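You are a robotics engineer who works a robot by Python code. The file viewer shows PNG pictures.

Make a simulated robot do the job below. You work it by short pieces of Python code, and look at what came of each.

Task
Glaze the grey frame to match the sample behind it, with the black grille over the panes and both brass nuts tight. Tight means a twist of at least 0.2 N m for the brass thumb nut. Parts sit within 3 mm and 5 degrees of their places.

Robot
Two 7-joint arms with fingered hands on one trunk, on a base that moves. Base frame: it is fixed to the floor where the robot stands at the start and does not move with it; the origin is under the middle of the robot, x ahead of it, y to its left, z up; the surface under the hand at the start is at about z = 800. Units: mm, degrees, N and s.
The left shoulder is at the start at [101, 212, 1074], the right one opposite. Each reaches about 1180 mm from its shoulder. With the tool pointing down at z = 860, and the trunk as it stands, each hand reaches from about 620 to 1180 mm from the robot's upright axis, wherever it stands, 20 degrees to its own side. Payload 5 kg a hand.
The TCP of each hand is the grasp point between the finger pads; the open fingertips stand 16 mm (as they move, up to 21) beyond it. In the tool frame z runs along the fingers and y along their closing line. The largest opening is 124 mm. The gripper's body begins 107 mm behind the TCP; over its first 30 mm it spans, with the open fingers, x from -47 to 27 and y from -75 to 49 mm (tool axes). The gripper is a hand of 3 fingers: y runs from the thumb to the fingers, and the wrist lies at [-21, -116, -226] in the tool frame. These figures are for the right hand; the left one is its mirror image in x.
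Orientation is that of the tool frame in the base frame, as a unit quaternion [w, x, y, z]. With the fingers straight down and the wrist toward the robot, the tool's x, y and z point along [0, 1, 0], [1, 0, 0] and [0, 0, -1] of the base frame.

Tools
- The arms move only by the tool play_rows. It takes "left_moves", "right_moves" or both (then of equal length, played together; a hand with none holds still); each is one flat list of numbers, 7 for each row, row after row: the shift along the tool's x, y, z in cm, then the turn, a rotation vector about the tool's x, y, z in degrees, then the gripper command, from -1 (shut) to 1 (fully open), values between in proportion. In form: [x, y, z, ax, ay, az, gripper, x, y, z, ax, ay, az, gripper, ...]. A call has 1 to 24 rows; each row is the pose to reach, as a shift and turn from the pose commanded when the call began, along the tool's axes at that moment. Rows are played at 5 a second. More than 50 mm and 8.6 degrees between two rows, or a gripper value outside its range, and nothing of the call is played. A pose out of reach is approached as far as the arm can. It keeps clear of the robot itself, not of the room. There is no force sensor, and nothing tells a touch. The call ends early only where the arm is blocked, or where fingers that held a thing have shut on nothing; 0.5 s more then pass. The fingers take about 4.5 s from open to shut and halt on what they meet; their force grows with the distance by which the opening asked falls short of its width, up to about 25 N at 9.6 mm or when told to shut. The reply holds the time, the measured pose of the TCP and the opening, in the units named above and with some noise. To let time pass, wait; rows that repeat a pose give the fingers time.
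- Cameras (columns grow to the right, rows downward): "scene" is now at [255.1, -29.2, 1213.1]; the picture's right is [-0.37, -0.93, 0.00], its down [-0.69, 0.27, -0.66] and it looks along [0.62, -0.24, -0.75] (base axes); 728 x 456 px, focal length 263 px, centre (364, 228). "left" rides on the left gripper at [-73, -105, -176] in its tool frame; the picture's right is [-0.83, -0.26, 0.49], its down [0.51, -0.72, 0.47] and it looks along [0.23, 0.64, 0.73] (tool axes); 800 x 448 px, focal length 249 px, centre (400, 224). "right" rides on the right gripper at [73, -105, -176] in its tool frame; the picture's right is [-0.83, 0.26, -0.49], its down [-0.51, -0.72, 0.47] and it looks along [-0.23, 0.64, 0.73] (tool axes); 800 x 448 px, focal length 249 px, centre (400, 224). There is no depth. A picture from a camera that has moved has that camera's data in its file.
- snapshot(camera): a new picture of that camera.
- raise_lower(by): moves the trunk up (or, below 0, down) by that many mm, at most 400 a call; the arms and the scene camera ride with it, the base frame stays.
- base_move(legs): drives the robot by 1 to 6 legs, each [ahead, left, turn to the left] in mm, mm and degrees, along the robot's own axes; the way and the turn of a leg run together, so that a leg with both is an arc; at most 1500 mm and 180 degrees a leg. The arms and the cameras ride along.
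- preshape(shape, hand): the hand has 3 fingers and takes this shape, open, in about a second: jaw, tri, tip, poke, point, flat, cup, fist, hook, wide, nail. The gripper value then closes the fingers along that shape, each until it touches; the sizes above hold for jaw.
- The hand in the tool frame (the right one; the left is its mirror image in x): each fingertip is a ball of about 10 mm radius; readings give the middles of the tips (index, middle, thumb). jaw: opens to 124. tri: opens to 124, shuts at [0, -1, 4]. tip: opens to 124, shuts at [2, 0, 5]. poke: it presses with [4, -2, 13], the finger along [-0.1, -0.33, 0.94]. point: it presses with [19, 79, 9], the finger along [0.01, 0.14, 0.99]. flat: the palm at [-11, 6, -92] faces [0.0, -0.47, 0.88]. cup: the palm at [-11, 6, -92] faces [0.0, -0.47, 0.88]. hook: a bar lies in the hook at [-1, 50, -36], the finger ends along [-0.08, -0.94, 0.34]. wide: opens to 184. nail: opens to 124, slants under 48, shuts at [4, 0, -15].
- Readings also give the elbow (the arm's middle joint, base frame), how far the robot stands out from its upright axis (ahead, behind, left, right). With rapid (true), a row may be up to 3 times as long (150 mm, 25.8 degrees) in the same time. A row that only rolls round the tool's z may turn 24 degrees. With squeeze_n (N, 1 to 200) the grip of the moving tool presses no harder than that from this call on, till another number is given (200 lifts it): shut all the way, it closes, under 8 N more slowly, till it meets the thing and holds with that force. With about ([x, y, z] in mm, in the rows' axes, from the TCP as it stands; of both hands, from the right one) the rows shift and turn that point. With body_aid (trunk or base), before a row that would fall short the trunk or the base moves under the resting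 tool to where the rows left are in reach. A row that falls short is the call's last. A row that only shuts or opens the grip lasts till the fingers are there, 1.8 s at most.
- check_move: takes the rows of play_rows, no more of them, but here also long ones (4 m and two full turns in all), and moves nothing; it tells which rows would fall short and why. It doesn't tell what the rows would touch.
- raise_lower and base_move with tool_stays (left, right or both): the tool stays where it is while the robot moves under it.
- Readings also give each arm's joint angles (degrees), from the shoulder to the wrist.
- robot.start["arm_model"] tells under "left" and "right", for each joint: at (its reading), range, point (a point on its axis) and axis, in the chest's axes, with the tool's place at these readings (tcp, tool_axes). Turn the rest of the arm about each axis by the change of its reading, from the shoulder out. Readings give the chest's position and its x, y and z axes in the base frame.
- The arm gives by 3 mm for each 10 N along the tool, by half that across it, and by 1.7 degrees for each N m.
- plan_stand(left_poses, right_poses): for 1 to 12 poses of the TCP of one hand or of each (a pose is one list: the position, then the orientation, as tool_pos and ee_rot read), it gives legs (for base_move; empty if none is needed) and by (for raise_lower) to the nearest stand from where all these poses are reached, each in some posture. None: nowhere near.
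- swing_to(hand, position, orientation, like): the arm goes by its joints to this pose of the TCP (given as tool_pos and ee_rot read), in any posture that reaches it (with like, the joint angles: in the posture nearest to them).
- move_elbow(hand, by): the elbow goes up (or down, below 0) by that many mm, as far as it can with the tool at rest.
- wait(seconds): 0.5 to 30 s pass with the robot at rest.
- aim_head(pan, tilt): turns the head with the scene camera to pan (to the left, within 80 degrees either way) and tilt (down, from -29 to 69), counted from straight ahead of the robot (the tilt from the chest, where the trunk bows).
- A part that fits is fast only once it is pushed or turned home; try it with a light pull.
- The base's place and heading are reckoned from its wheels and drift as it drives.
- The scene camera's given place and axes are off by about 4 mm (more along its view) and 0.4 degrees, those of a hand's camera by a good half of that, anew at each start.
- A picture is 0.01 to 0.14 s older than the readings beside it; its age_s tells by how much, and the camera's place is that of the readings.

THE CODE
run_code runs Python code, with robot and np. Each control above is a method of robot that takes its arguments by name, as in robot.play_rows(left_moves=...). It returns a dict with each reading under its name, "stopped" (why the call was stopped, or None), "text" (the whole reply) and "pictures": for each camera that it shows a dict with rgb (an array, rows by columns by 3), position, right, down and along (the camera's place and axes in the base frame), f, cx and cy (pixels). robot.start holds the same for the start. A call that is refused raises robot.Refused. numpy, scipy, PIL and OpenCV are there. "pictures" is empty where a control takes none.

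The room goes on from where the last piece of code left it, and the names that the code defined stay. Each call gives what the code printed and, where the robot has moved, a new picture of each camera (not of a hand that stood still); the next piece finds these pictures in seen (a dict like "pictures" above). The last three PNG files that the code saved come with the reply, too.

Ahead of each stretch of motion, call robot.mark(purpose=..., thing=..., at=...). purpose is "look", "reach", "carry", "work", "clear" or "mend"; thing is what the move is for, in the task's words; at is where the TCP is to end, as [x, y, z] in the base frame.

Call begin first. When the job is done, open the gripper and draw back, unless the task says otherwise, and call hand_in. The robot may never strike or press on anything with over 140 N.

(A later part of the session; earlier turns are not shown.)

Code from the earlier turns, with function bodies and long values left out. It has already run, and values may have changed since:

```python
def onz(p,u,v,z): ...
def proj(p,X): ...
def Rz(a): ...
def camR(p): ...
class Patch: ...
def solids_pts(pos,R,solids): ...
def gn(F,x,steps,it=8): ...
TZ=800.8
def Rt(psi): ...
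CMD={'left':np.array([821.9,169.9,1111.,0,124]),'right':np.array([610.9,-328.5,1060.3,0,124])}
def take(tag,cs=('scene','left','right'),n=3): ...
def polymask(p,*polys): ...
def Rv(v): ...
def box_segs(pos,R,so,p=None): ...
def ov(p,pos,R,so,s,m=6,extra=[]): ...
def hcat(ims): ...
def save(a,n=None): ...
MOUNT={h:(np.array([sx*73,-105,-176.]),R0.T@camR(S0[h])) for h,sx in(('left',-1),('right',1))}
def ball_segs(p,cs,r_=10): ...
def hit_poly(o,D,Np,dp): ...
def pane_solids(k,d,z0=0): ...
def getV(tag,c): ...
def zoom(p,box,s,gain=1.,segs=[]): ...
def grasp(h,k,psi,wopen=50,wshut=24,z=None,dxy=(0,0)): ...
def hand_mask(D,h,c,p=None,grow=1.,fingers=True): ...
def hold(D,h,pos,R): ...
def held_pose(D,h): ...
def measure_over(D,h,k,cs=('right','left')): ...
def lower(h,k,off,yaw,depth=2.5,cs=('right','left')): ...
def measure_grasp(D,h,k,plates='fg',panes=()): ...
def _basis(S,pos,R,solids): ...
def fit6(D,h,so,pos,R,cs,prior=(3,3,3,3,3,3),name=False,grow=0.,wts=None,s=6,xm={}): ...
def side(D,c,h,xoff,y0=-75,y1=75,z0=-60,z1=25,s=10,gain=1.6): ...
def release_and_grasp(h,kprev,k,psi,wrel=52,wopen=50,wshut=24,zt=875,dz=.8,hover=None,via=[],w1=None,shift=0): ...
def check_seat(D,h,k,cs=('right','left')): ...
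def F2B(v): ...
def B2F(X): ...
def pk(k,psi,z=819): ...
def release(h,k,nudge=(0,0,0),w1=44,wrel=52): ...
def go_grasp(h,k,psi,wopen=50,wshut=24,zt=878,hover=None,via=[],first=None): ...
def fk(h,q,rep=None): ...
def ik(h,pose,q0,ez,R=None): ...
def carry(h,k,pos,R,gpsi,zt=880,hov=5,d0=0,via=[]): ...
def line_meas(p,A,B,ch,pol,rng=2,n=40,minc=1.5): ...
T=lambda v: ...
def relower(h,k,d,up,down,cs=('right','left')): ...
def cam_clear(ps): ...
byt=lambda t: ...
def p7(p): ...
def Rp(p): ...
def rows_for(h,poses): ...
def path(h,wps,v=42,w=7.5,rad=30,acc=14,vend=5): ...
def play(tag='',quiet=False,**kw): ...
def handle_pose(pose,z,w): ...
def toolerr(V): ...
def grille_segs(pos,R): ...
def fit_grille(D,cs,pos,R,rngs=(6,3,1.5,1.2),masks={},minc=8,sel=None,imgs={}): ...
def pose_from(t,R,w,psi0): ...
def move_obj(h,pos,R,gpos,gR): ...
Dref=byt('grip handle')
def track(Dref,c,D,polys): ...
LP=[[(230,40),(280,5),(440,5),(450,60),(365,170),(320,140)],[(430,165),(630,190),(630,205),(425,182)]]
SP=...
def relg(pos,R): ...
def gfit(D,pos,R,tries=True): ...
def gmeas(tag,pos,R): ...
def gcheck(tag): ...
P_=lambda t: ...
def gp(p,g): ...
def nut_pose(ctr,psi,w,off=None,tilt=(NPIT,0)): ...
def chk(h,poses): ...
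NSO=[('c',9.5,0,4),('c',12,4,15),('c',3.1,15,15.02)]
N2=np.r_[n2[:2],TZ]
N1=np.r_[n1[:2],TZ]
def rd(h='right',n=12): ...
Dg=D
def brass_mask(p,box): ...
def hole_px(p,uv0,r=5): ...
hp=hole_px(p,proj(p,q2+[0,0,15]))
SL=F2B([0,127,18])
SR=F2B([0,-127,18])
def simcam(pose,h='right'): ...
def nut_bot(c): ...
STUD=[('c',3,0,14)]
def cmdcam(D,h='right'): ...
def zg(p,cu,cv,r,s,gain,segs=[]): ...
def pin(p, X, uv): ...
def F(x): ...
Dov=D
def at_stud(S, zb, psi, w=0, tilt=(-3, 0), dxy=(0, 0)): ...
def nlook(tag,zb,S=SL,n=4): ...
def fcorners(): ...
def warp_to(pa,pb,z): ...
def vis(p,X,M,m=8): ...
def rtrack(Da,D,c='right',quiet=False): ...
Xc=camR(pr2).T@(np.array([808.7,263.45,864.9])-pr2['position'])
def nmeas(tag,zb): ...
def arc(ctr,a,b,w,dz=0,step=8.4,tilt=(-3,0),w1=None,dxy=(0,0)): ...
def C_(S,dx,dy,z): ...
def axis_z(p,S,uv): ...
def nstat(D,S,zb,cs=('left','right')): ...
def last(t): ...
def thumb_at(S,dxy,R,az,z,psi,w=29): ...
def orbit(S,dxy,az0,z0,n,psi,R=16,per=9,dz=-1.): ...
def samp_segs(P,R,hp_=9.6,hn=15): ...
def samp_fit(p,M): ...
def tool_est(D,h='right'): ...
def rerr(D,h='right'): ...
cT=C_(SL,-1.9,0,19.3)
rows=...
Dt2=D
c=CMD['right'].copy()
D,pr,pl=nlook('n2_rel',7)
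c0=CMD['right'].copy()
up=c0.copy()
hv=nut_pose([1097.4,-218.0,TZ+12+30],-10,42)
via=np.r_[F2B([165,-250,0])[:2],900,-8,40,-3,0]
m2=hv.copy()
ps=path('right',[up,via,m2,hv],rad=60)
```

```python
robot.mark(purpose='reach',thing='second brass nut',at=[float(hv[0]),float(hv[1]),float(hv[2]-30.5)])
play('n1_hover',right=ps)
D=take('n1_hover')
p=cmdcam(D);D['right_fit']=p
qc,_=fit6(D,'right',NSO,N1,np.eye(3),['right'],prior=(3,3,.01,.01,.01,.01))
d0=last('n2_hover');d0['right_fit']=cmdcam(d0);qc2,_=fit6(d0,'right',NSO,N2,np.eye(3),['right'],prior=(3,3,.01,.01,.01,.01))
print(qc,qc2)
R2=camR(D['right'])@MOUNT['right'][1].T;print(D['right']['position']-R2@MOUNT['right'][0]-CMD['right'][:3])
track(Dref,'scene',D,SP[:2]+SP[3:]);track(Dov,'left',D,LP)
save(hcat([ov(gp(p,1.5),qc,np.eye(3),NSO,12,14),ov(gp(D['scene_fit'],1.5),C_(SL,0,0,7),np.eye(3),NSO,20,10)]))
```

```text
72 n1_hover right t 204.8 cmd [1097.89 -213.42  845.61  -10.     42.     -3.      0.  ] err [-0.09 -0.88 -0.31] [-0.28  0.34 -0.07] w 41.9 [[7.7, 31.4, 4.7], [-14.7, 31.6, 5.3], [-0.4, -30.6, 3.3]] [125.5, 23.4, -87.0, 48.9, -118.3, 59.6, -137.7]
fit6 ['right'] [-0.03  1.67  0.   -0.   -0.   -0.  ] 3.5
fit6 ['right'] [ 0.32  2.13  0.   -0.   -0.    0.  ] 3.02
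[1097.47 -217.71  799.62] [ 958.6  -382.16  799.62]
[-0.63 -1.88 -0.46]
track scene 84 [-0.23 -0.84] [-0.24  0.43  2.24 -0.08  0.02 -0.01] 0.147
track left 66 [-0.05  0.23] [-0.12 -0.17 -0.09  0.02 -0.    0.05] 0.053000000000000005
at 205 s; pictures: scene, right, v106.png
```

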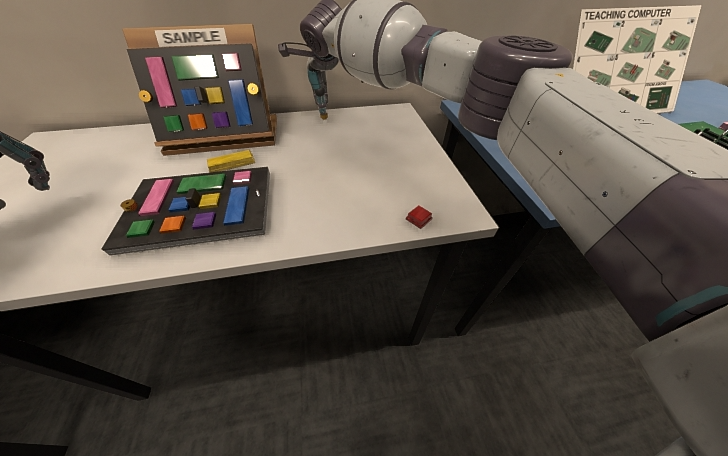

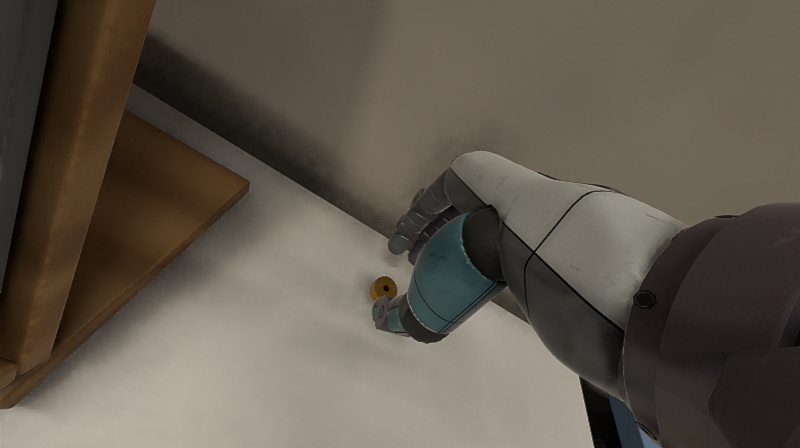

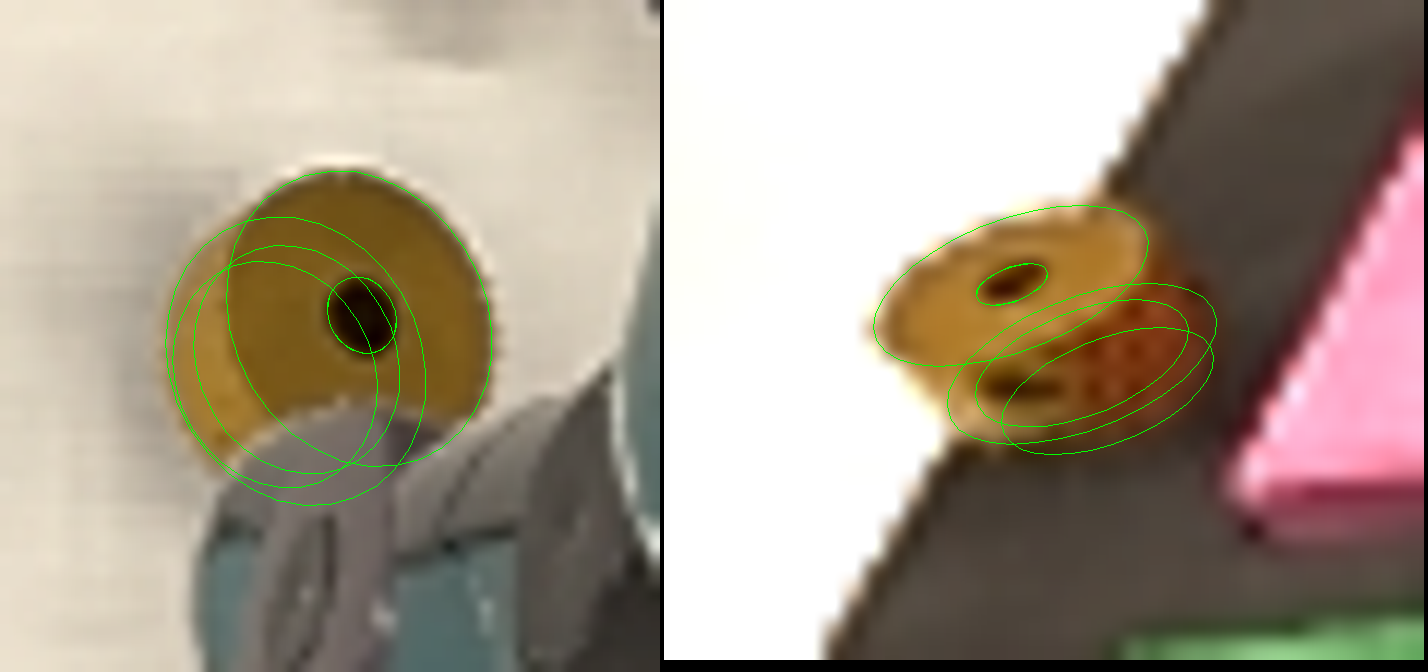

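```python
g=nut_pose([1097.1,-217.5,TZ+12.6],-10,40)
m_=g.copy();m_[2]+=15;m_[4]=41
ps=path('right',[m_,g],rad=8)
gc=g.copy();gc[4]=0
play('n1_down',right=ps+[gc],squeeze_n=12)
D=take('n1_grip');p=cmdcam(D)
print(hole_px(p,hp),hp)
save(hcat([zg(p,398,280,28,15,1.8),zg(Dg['right'],398,280,28,15,1.8)]))
hv=nut_pose(SR+Rt(30)@[-12,0,0]+[0,0,18+13],30,0)
c0=CMD['right'].copy();up=c0.copy();up[2]=870
via=np.r_[F2B([185,-275,0])[:2],890,0,0,-3,0]
m2=hv.copy();m2[:2]+=(via[:2]-hv[:2])*.25;m2[2]=888;m2[3]=24
ps=path('right',[up,via,m2,hv],rad=45)
print(len(ps),cam_clear(ps))
for p_ in ps: print(p_,B2F(p_[:3]))
print(chk('right',ps[:24]))
```

```text
73 n1_down right t 207.7 cmd [1097.59 -212.92  816.21  -10.      0.     -3.      0.  ] err [-0.79  0.32  0.89] [-0.22  0.09 -0.07] w 13.7 [[9.1, 9.3, 3.6], [-15.7, 14.9, 5.2], [-0.1, -20.1, 2.9]] [123.8, 23.4, -87.6, 49.0, -119.4, 57.8, -136.5]
[404.27 280.47] [402.52 277.61]
15 [74.23 76.5  98.33 93.61]
[1097.59 -212.92  824.02  -10.      0.     -3.      0.  ] [ 381.33 -297.15    7.85]
[1096.82 -212.68  845.44   -9.96    0.     -3.      0.  ] [ 380.52 -297.05   29.27]
[1075.04 -205.94  869.97   -8.81    0.     -3.      0.  ] [ 357.87 -294.5    53.8 ]
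[1036.47 -194.01  876.48   -6.76    0.     -3.      0.  ] [ 317.75 -289.97   60.31]
[ 997.5  -181.95  880.61   -4.7     0.     -3.      0.  ] [ 277.21 -285.4    64.44]
[ 958.52 -169.89  884.74   -2.63    0.     -3.      0.  ] [ 236.67 -280.83   68.57]
[ 920.77 -154.52  888.19    0.07    0.     -3.      0.  ] [ 196.71 -272.77   72.03]
[ 888.16 -129.91  889.51    4.55    0.     -3.      0.  ] [ 160.08 -254.67   73.35]
[860.86 -99.33 889.15  10.19   0.    -3.     0.  ] [ 127.56 -229.72   72.98]
[833.96 -68.38 888.67  15.9    0.    -3.     0.  ] [  95.35 -204.34   72.51]
[807.09 -37.47 887.05  21.48   0.    -3.     0.  ] [  63.18 -178.98   70.88]
[785.34 -12.45 881.79  25.56   0.    -3.     0.  ] [  37.15 -158.47   65.63]
[770.2    4.97 875.18  28.08   0.    -3.     0.  ] [  19.02 -144.18   59.02]
[761.19  15.33 870.68  29.52   0.    -3.     0.  ] [   8.24 -135.68   54.51]
[758.15  18.83 869.16  30.     0.    -3.     0.  ] [   4.6  -132.81   52.99]
every row is in reach
at 208 s; pictures: scene, right, v107.png
```

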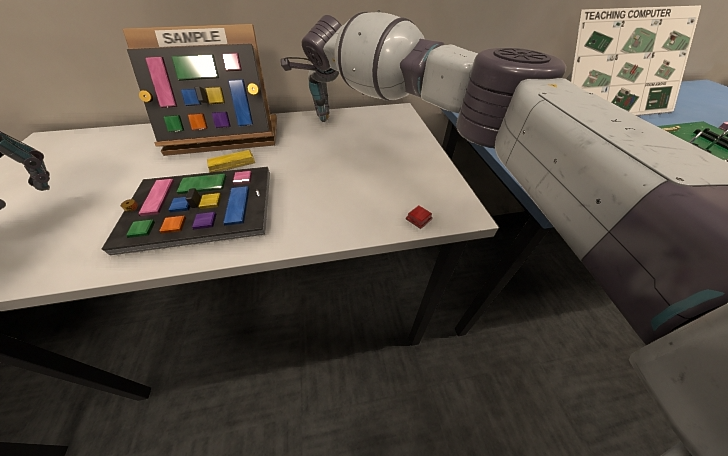

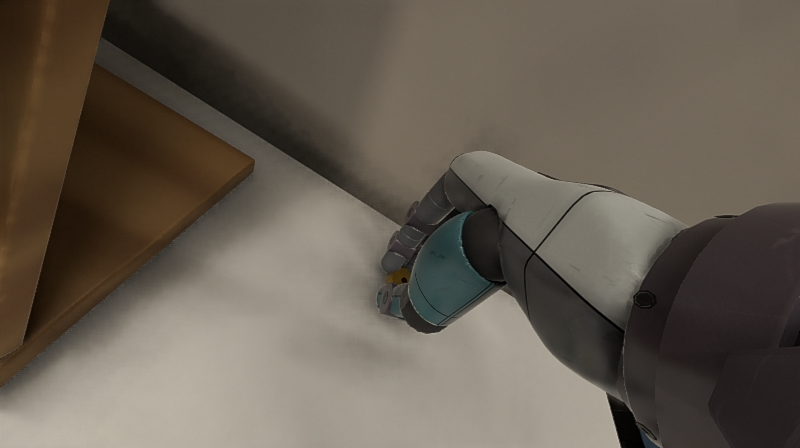

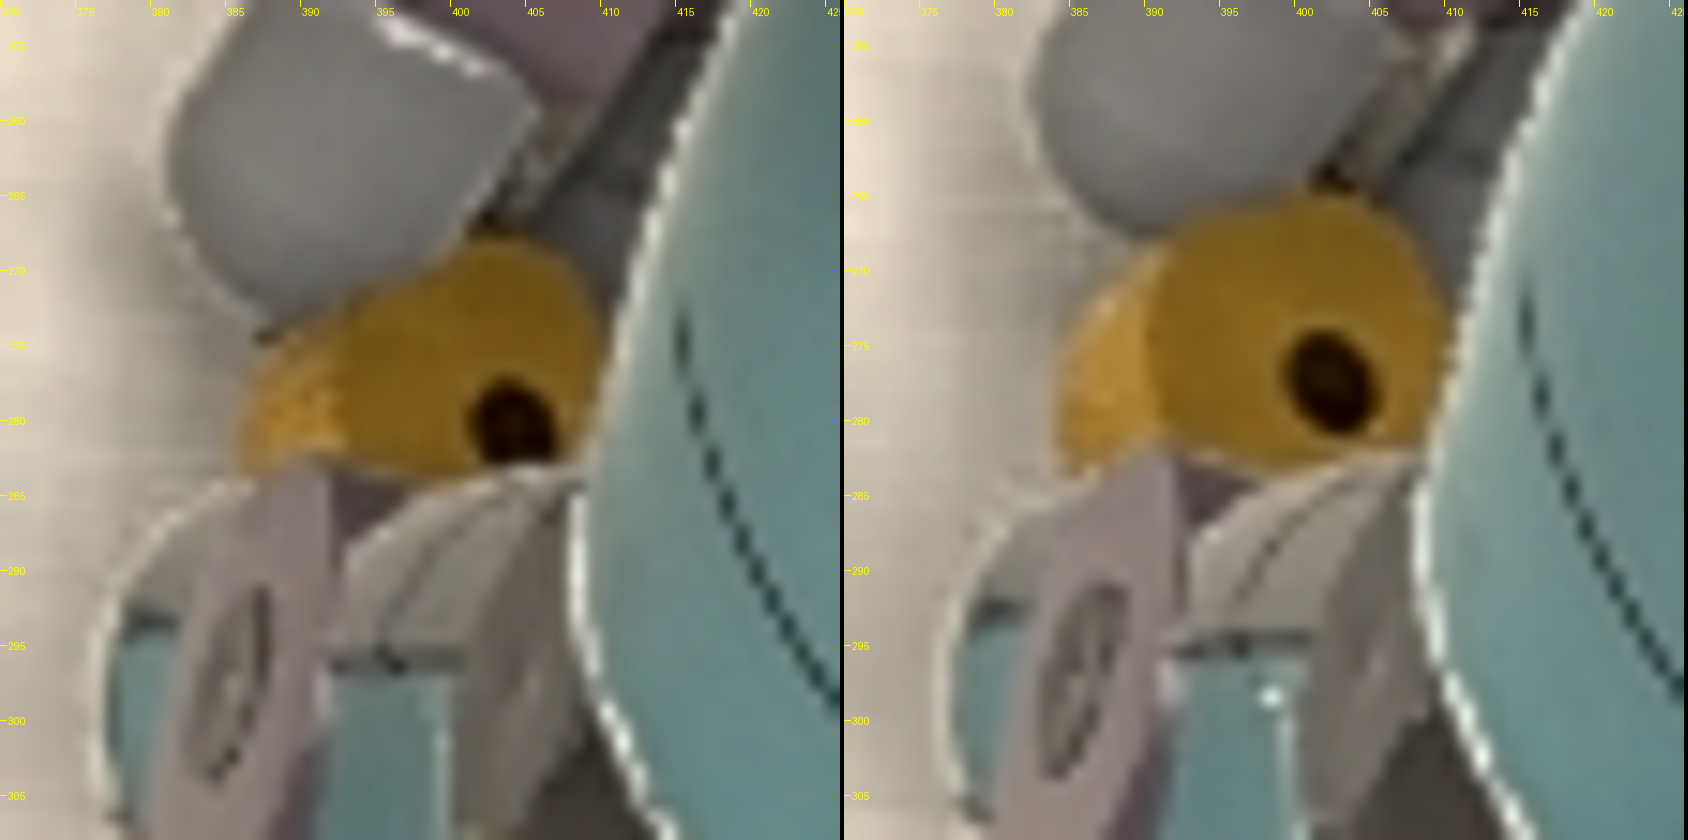

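```python
Dg1=D
robot.mark(purpose='carry',thing='second brass nut',at=[float(v) for v in nut_pose(SR+[0,0,6],30,0)[:3]])
play('n1_over',right=ps)
D=take('n1_over',n=8)
track(Dref,'scene',D,SP[:2]+SP[3:]);track(Dov,'left',D,LP);pr=rtrack(Dov,D);print(tool_est(D))
c=CMD['right'];NT1=np.array([-7.0,-2.1,2.5]);nb=c[:3]+Rp(c)@NT1-[0,0,15]
save(hcat([zg(p,*proj(p,nb+[0,0,-5]),r_,s_,1.8,box_segs(nb,np.eye(3),NSO[1:],p)+box_segs(SR-[0,0,14],np.eye(3),STUD,p)) for p,r_,s_ in((pr,30,14),(D['scene_fit'],20,21))]))
save(zg(D['left_fit'],578,20,20,20,1.8,box_segs(nb,np.eye(3),NSO[1:],D['left_fit'])+box_segs(SR-[0,0,14],np.eye(3),STUD,D['left_fit'])))
```

```text
74 n1_over right t 211.2 cmd [758.15  18.83 869.16  30.     0.    -3.     0.  ] err [-0.15  0.47  1.54] [-0.21  0.01 -0.16] w 11.1 [[7.6, 7.7, 4.5], [-14.5, 14.7, 5.3], [-0.1, -20.1, 2.9]] [127.2, 37.8, -87.6, 111.8, -118.6, 64.7, -129.6]
track scene 84 [-0.66 -0.99] [-0.16 -0.68  2.43 -0.22 -0.02  0.05] 0.133
track left 66 [-0.04  0.35] [-0.01 -0.17 -0.15  0.03 -0.01  0.04] 0.078
rtrack 15 [ 1.54 -0.2  -0.92 -0.01  0.06 -0.12] 0.51
[ 0.56 -1.08  1.69 -0.36 -0.01 -0.05]
at 211 s; pictures: scene, right, v108.png, v109.png
```

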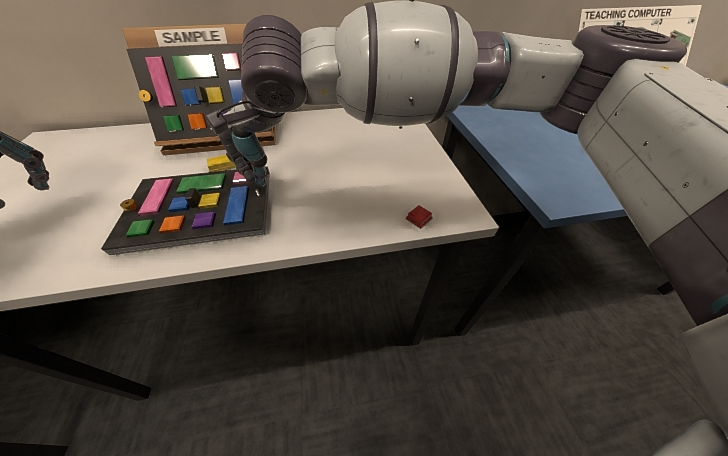

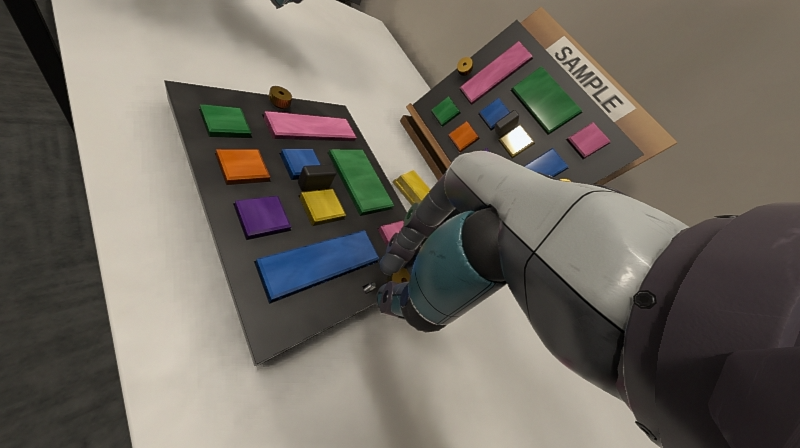

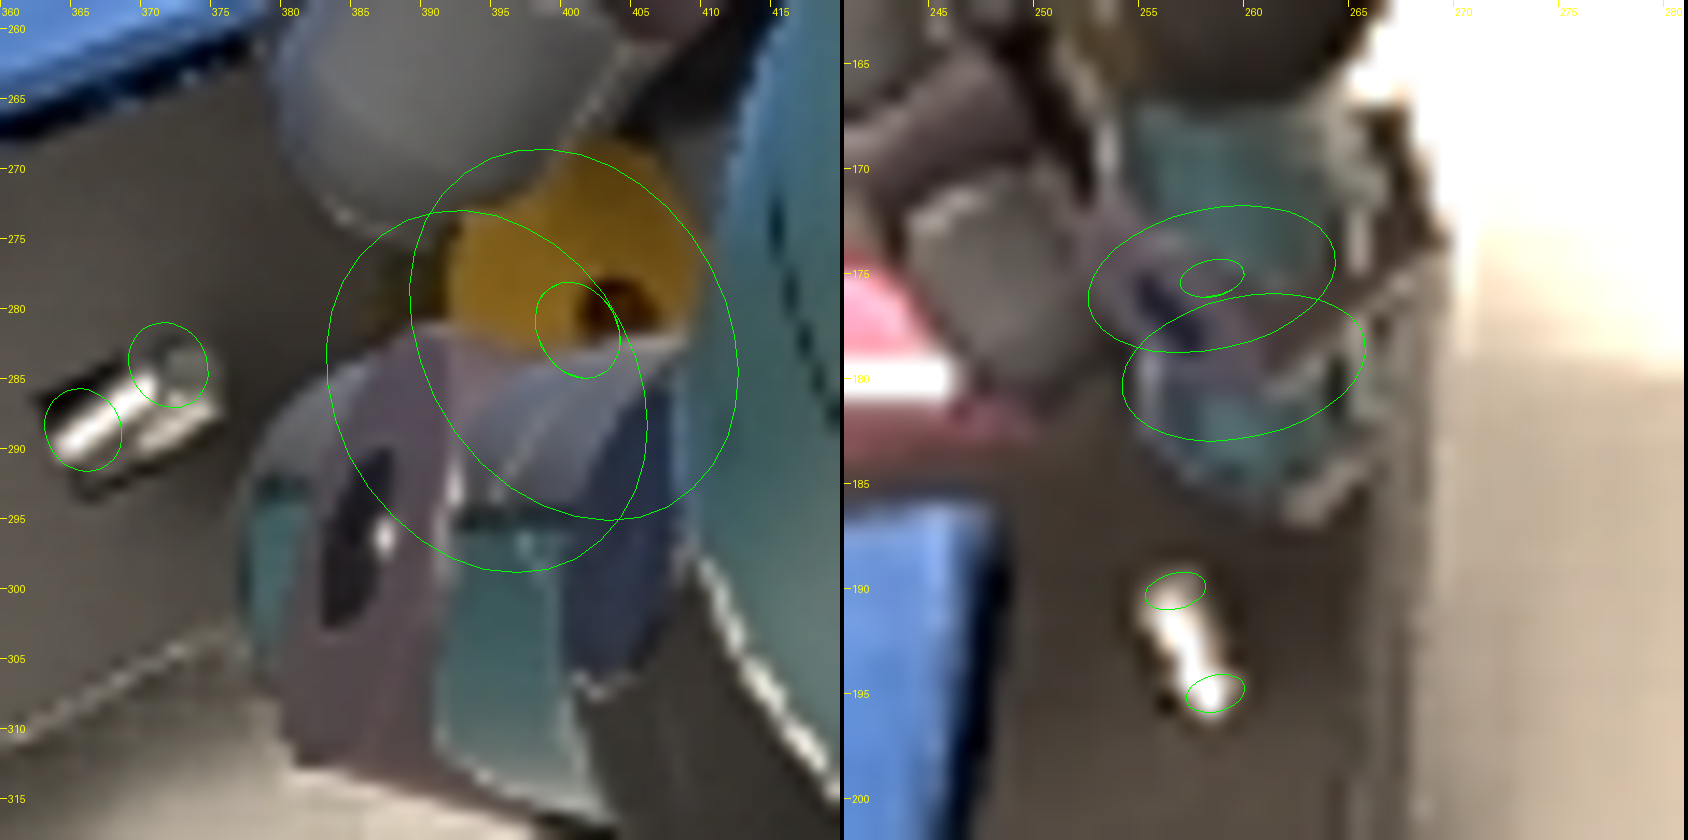

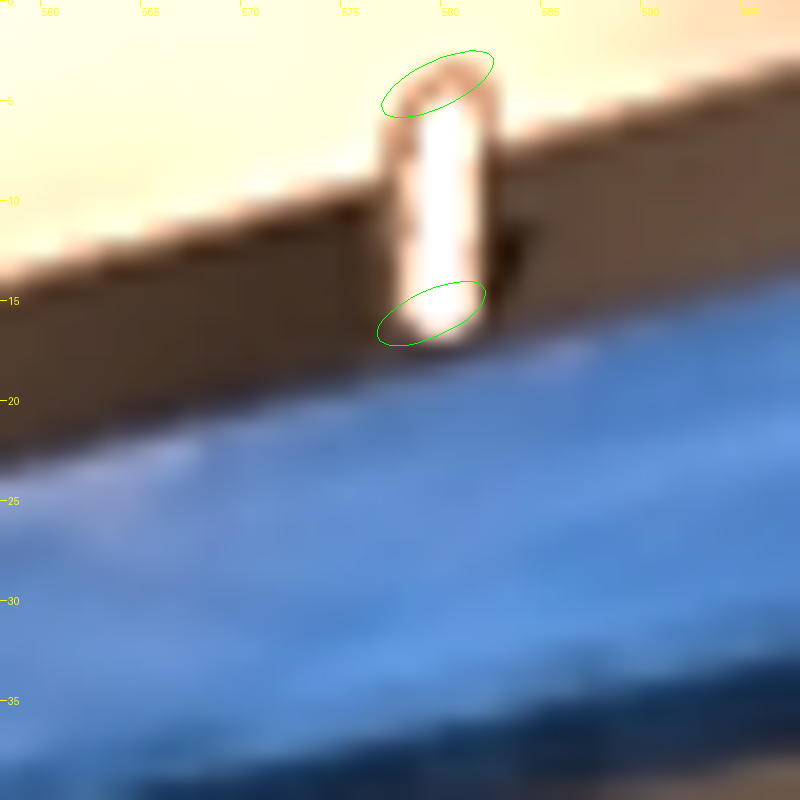

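```python
pg=cmdcam(Dg1)
save(hcat([zg(p,398,276,20,16,g_) for p,g_ in((Dov['right'],1.8),(pg,2.0),(pr,2.0))]))
def nutfit(p,poly,top0,free_tilt=True):
    M=~polymask(p,poly);pa=Patch(p,solids_pts(top0-[0,0,15],np.eye(3),NSO),ss=4,m=5,mask=M,blur=.5)
    def F(x):
        R=Rv([x[3],x[4],0]);return np.r_[pa.res(top0+x[:3]-R@[0,0,15],R,NSO),x[2]*200,x[3:]*(1 if free_tilt else 200)]
    x,e=gn(F,np.zeros(5),[.3,.3,.3,1,1],15);R=Rv([x[3],x[4],0]);print(x,round(e,2),proj(p,top0+x[:3]));return top0+x[:3],R
ims=[]
for p,poly,uv,z in((Dov['right_fit'],[(381,266),(388,268.5),(392,268),(399,266.5),(402,266),(407,267),(409,273),(408.5,281),(398,282),(390,280.5),(383,283),(380,281)],(402.9,277.6),864.9),
                   (pg,[(383,276),(390,274),(398,271.5),(401,268.5),(403,266.5),(407,266.5),(410,270),(408.5,281.5),(398,283),(391,281),(383,283)],(404.2,281),TZ+14),
                   (pr,[(383,277),(390,276.5),(398,273),(402,268),(404,266),(408,266.5),(410,270),(408.5,281),(398,282),(391,280),(383,282.5)],(404.2,281.3),866)):
    t,R=nutfit(p,poly,onz(p,*uv,z));ims.append(zg(p,398,276,20,16,2.2,box_segs(t-R@[0,0,15],R,NSO[1:],p)))
save(hcat(ims))
save(hcat([zg(p,370,286,12,30,2.2,box_segs(S-[0,0,11],np.eye(3),[('c',3,0,11)],p)) for p,S in((Dov['right_fit'],SL),(pr,SR))]))
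```

```text
[-0.52  0.31  0.02  3.44 -1.42] 3.92 [402.34 277.6 ]
[ 0.21 -0.03  0.    1.85  1.97] 2.6 [404.25 280.79]
[ 0.12  0.38  0.   -2.    0.49] 3.4 [404.03 280.87]
at 211 s; pictures: v110.png, v111.png, v112.png
```

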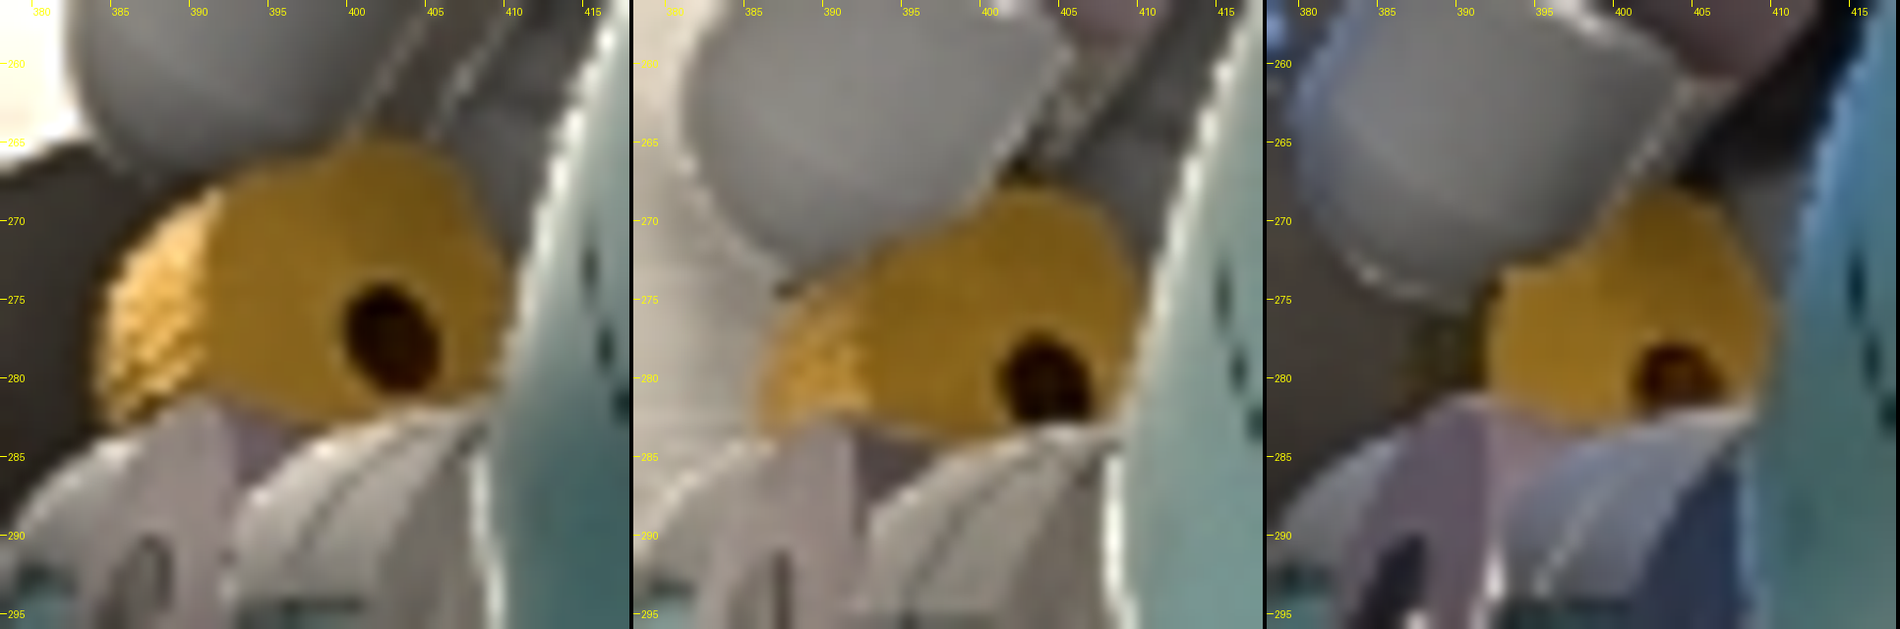

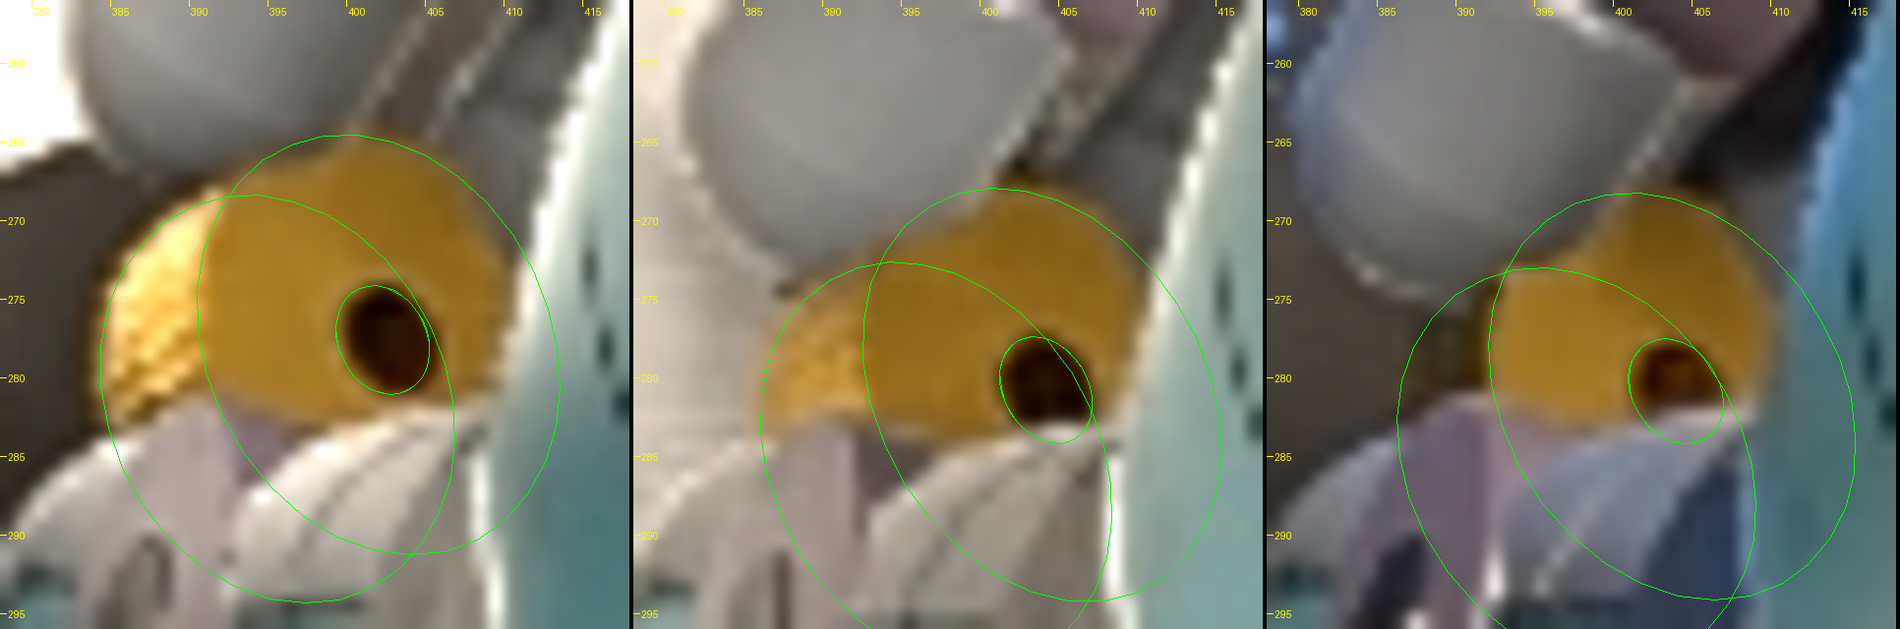

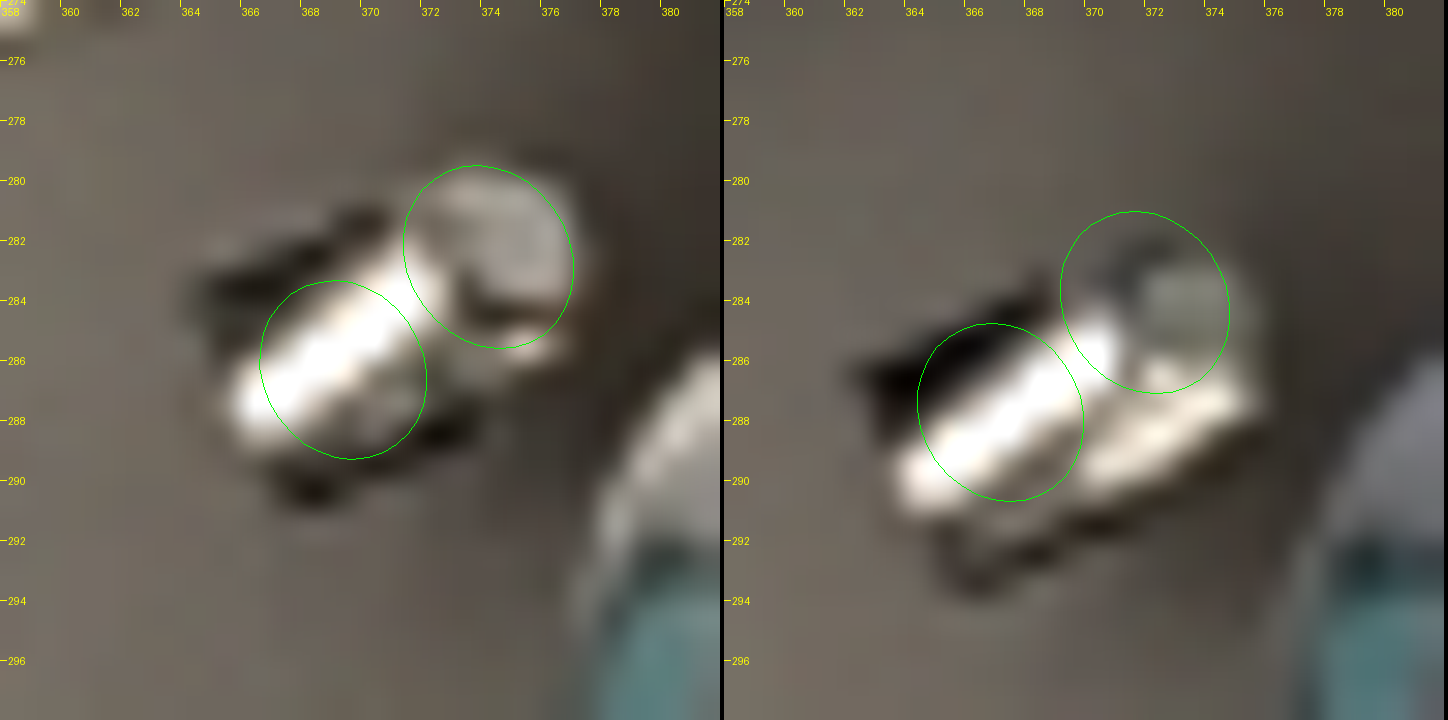

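```python
Dov1=D;pr=pin(pr,SR,(372.7,284.7));Dov1['right_fit']=pr;print(tool_est(Dov1))
z2=(pr['position']+camR(pr)@Xc)[2];top=onz(pr,404.0,280.9,z2-2.0);print(top-SR)
Xc1=camR(pr).T@(top-pr['position'])
c=CMD['right'].copy();NBt=Rp(c).T@(top-[0,0,15]-c[:3]);print(NBt)
ps=path('right',[at_stud(SR,26,30),at_stud(SR,20.3,30)],rad=5,v=10,vend=3)
play('n1_tip',right=ps)
def rlook(tag,zb,n=6,ref=None):
    D=take(tag,n=n);track(Dref,'scene',D,SP[:2]+SP[3:]);track(Dov,'left',D,LP);pr=rtrack(ref or Dov1,D);B=C_(SR,0,0,zb);print('tool',tool_est(D))
    f=lambda p:box_segs(B,np.eye(3),NSO,p)
    save(hcat([zg(pr,*proj(pr,B+[0,0,10]),22,14,2,f(pr)),zg(D['left_fit'],578,22,22,14,1.8,f(D['left_fit'])),zg(D['scene_fit'],*proj(D['scene_fit'],B+[0,0,5]),14,22,1.8,f(D['scene_fit']))]))
    return D,pr
D,pr=rlook('n1_tip',20.3);print(pr['position']+camR(pr)@Xc1-SR+[0,0,3])
```

```text
[ 0.39 -0.23  1.67 -0.36 -0.01 -0.05]
[  8.5  -13.89  31.65]
[-8.88 -0.23 18.35]
75 n1_tip right t 212.4 cmd [749.64  32.72 854.81  30.     0.    -3.     0.  ] err [0.16 1.08 1.69] [-0.16  0.11 -0.16] w 11.1 [[8.6, 7.5, 3.5], [-15.8, 15.6, 4.6], [-0.1, -20.1, 2.9]] [126.1, 36.5, -88.1, 112.5, -120.8, 65.0, -127.3]
track scene 84 [-0.54 -1.07] [-0.05 -0.89  2.32 -0.24 -0.03  0.05] 0.195
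track left 66 [0.   0.24] [-0.07 -0.07 -0.12  0.03 -0.    0.02] 0.057999999999999996
rtrack 32 [ 0.93 -0.72 -0.71  0.04 -0.06 -0.24] 0.09
tool [ 0.38  0.06  1.38 -0.24  0.06 -0.03]
[-0.01  0.31 19.98]
at 212 s; pictures: scene, right, v113.png
```

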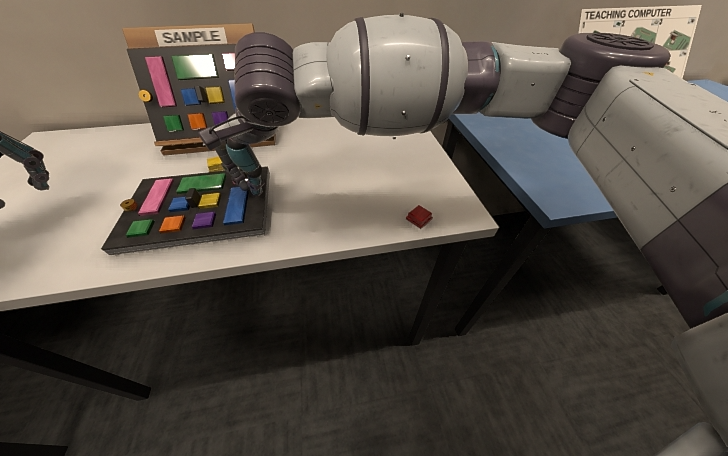

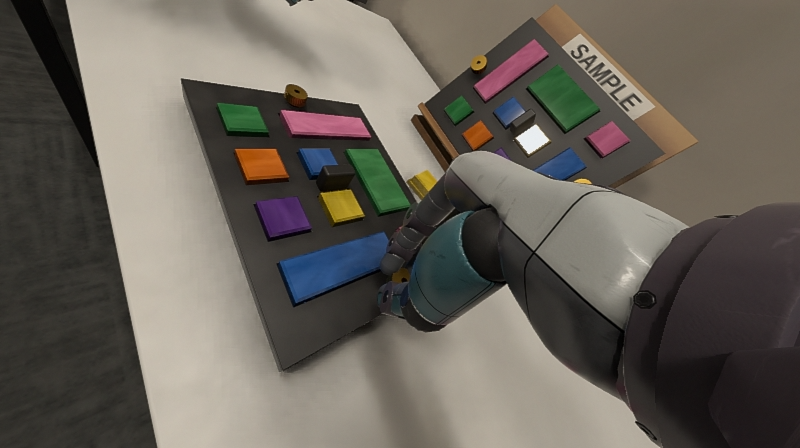

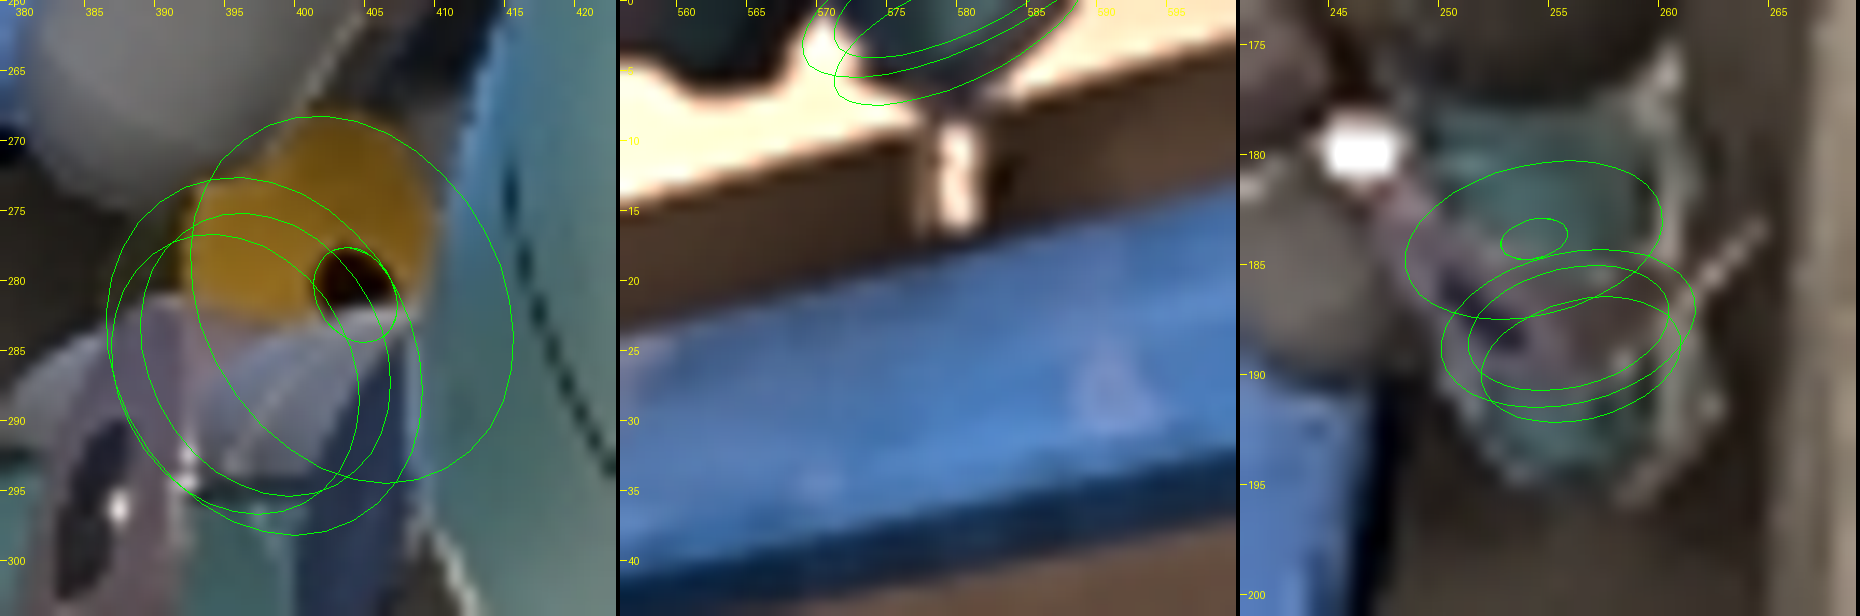

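```python
B=C_(SR,0,0,20);pl=D['left_fit'];c=CMD['right']
tips=[c[:3]+Rp(c)@np.array(v) for v in [[8.3,7.6,4],[-15.3,15.1,4.8],[-.1,-19.5,3]]]
save(hcat([zg(pl,578,24,24,18,1.0),zg(pl,578,24,24,18,1.0,box_segs(B,np.eye(3),NSO,pl)+ball_segs(pl,tips,10))]))
save(zoom(pl,(520,0,660,60),10,1.2,ball_segs(pl,tips,10)))
save(hcat([zg(p,398,276,20,20,3.2) for p in(Dov1['right'],D['right'])]))
```

```text
at 212 s; pictures: v114.png, v115.png, v116.png
```

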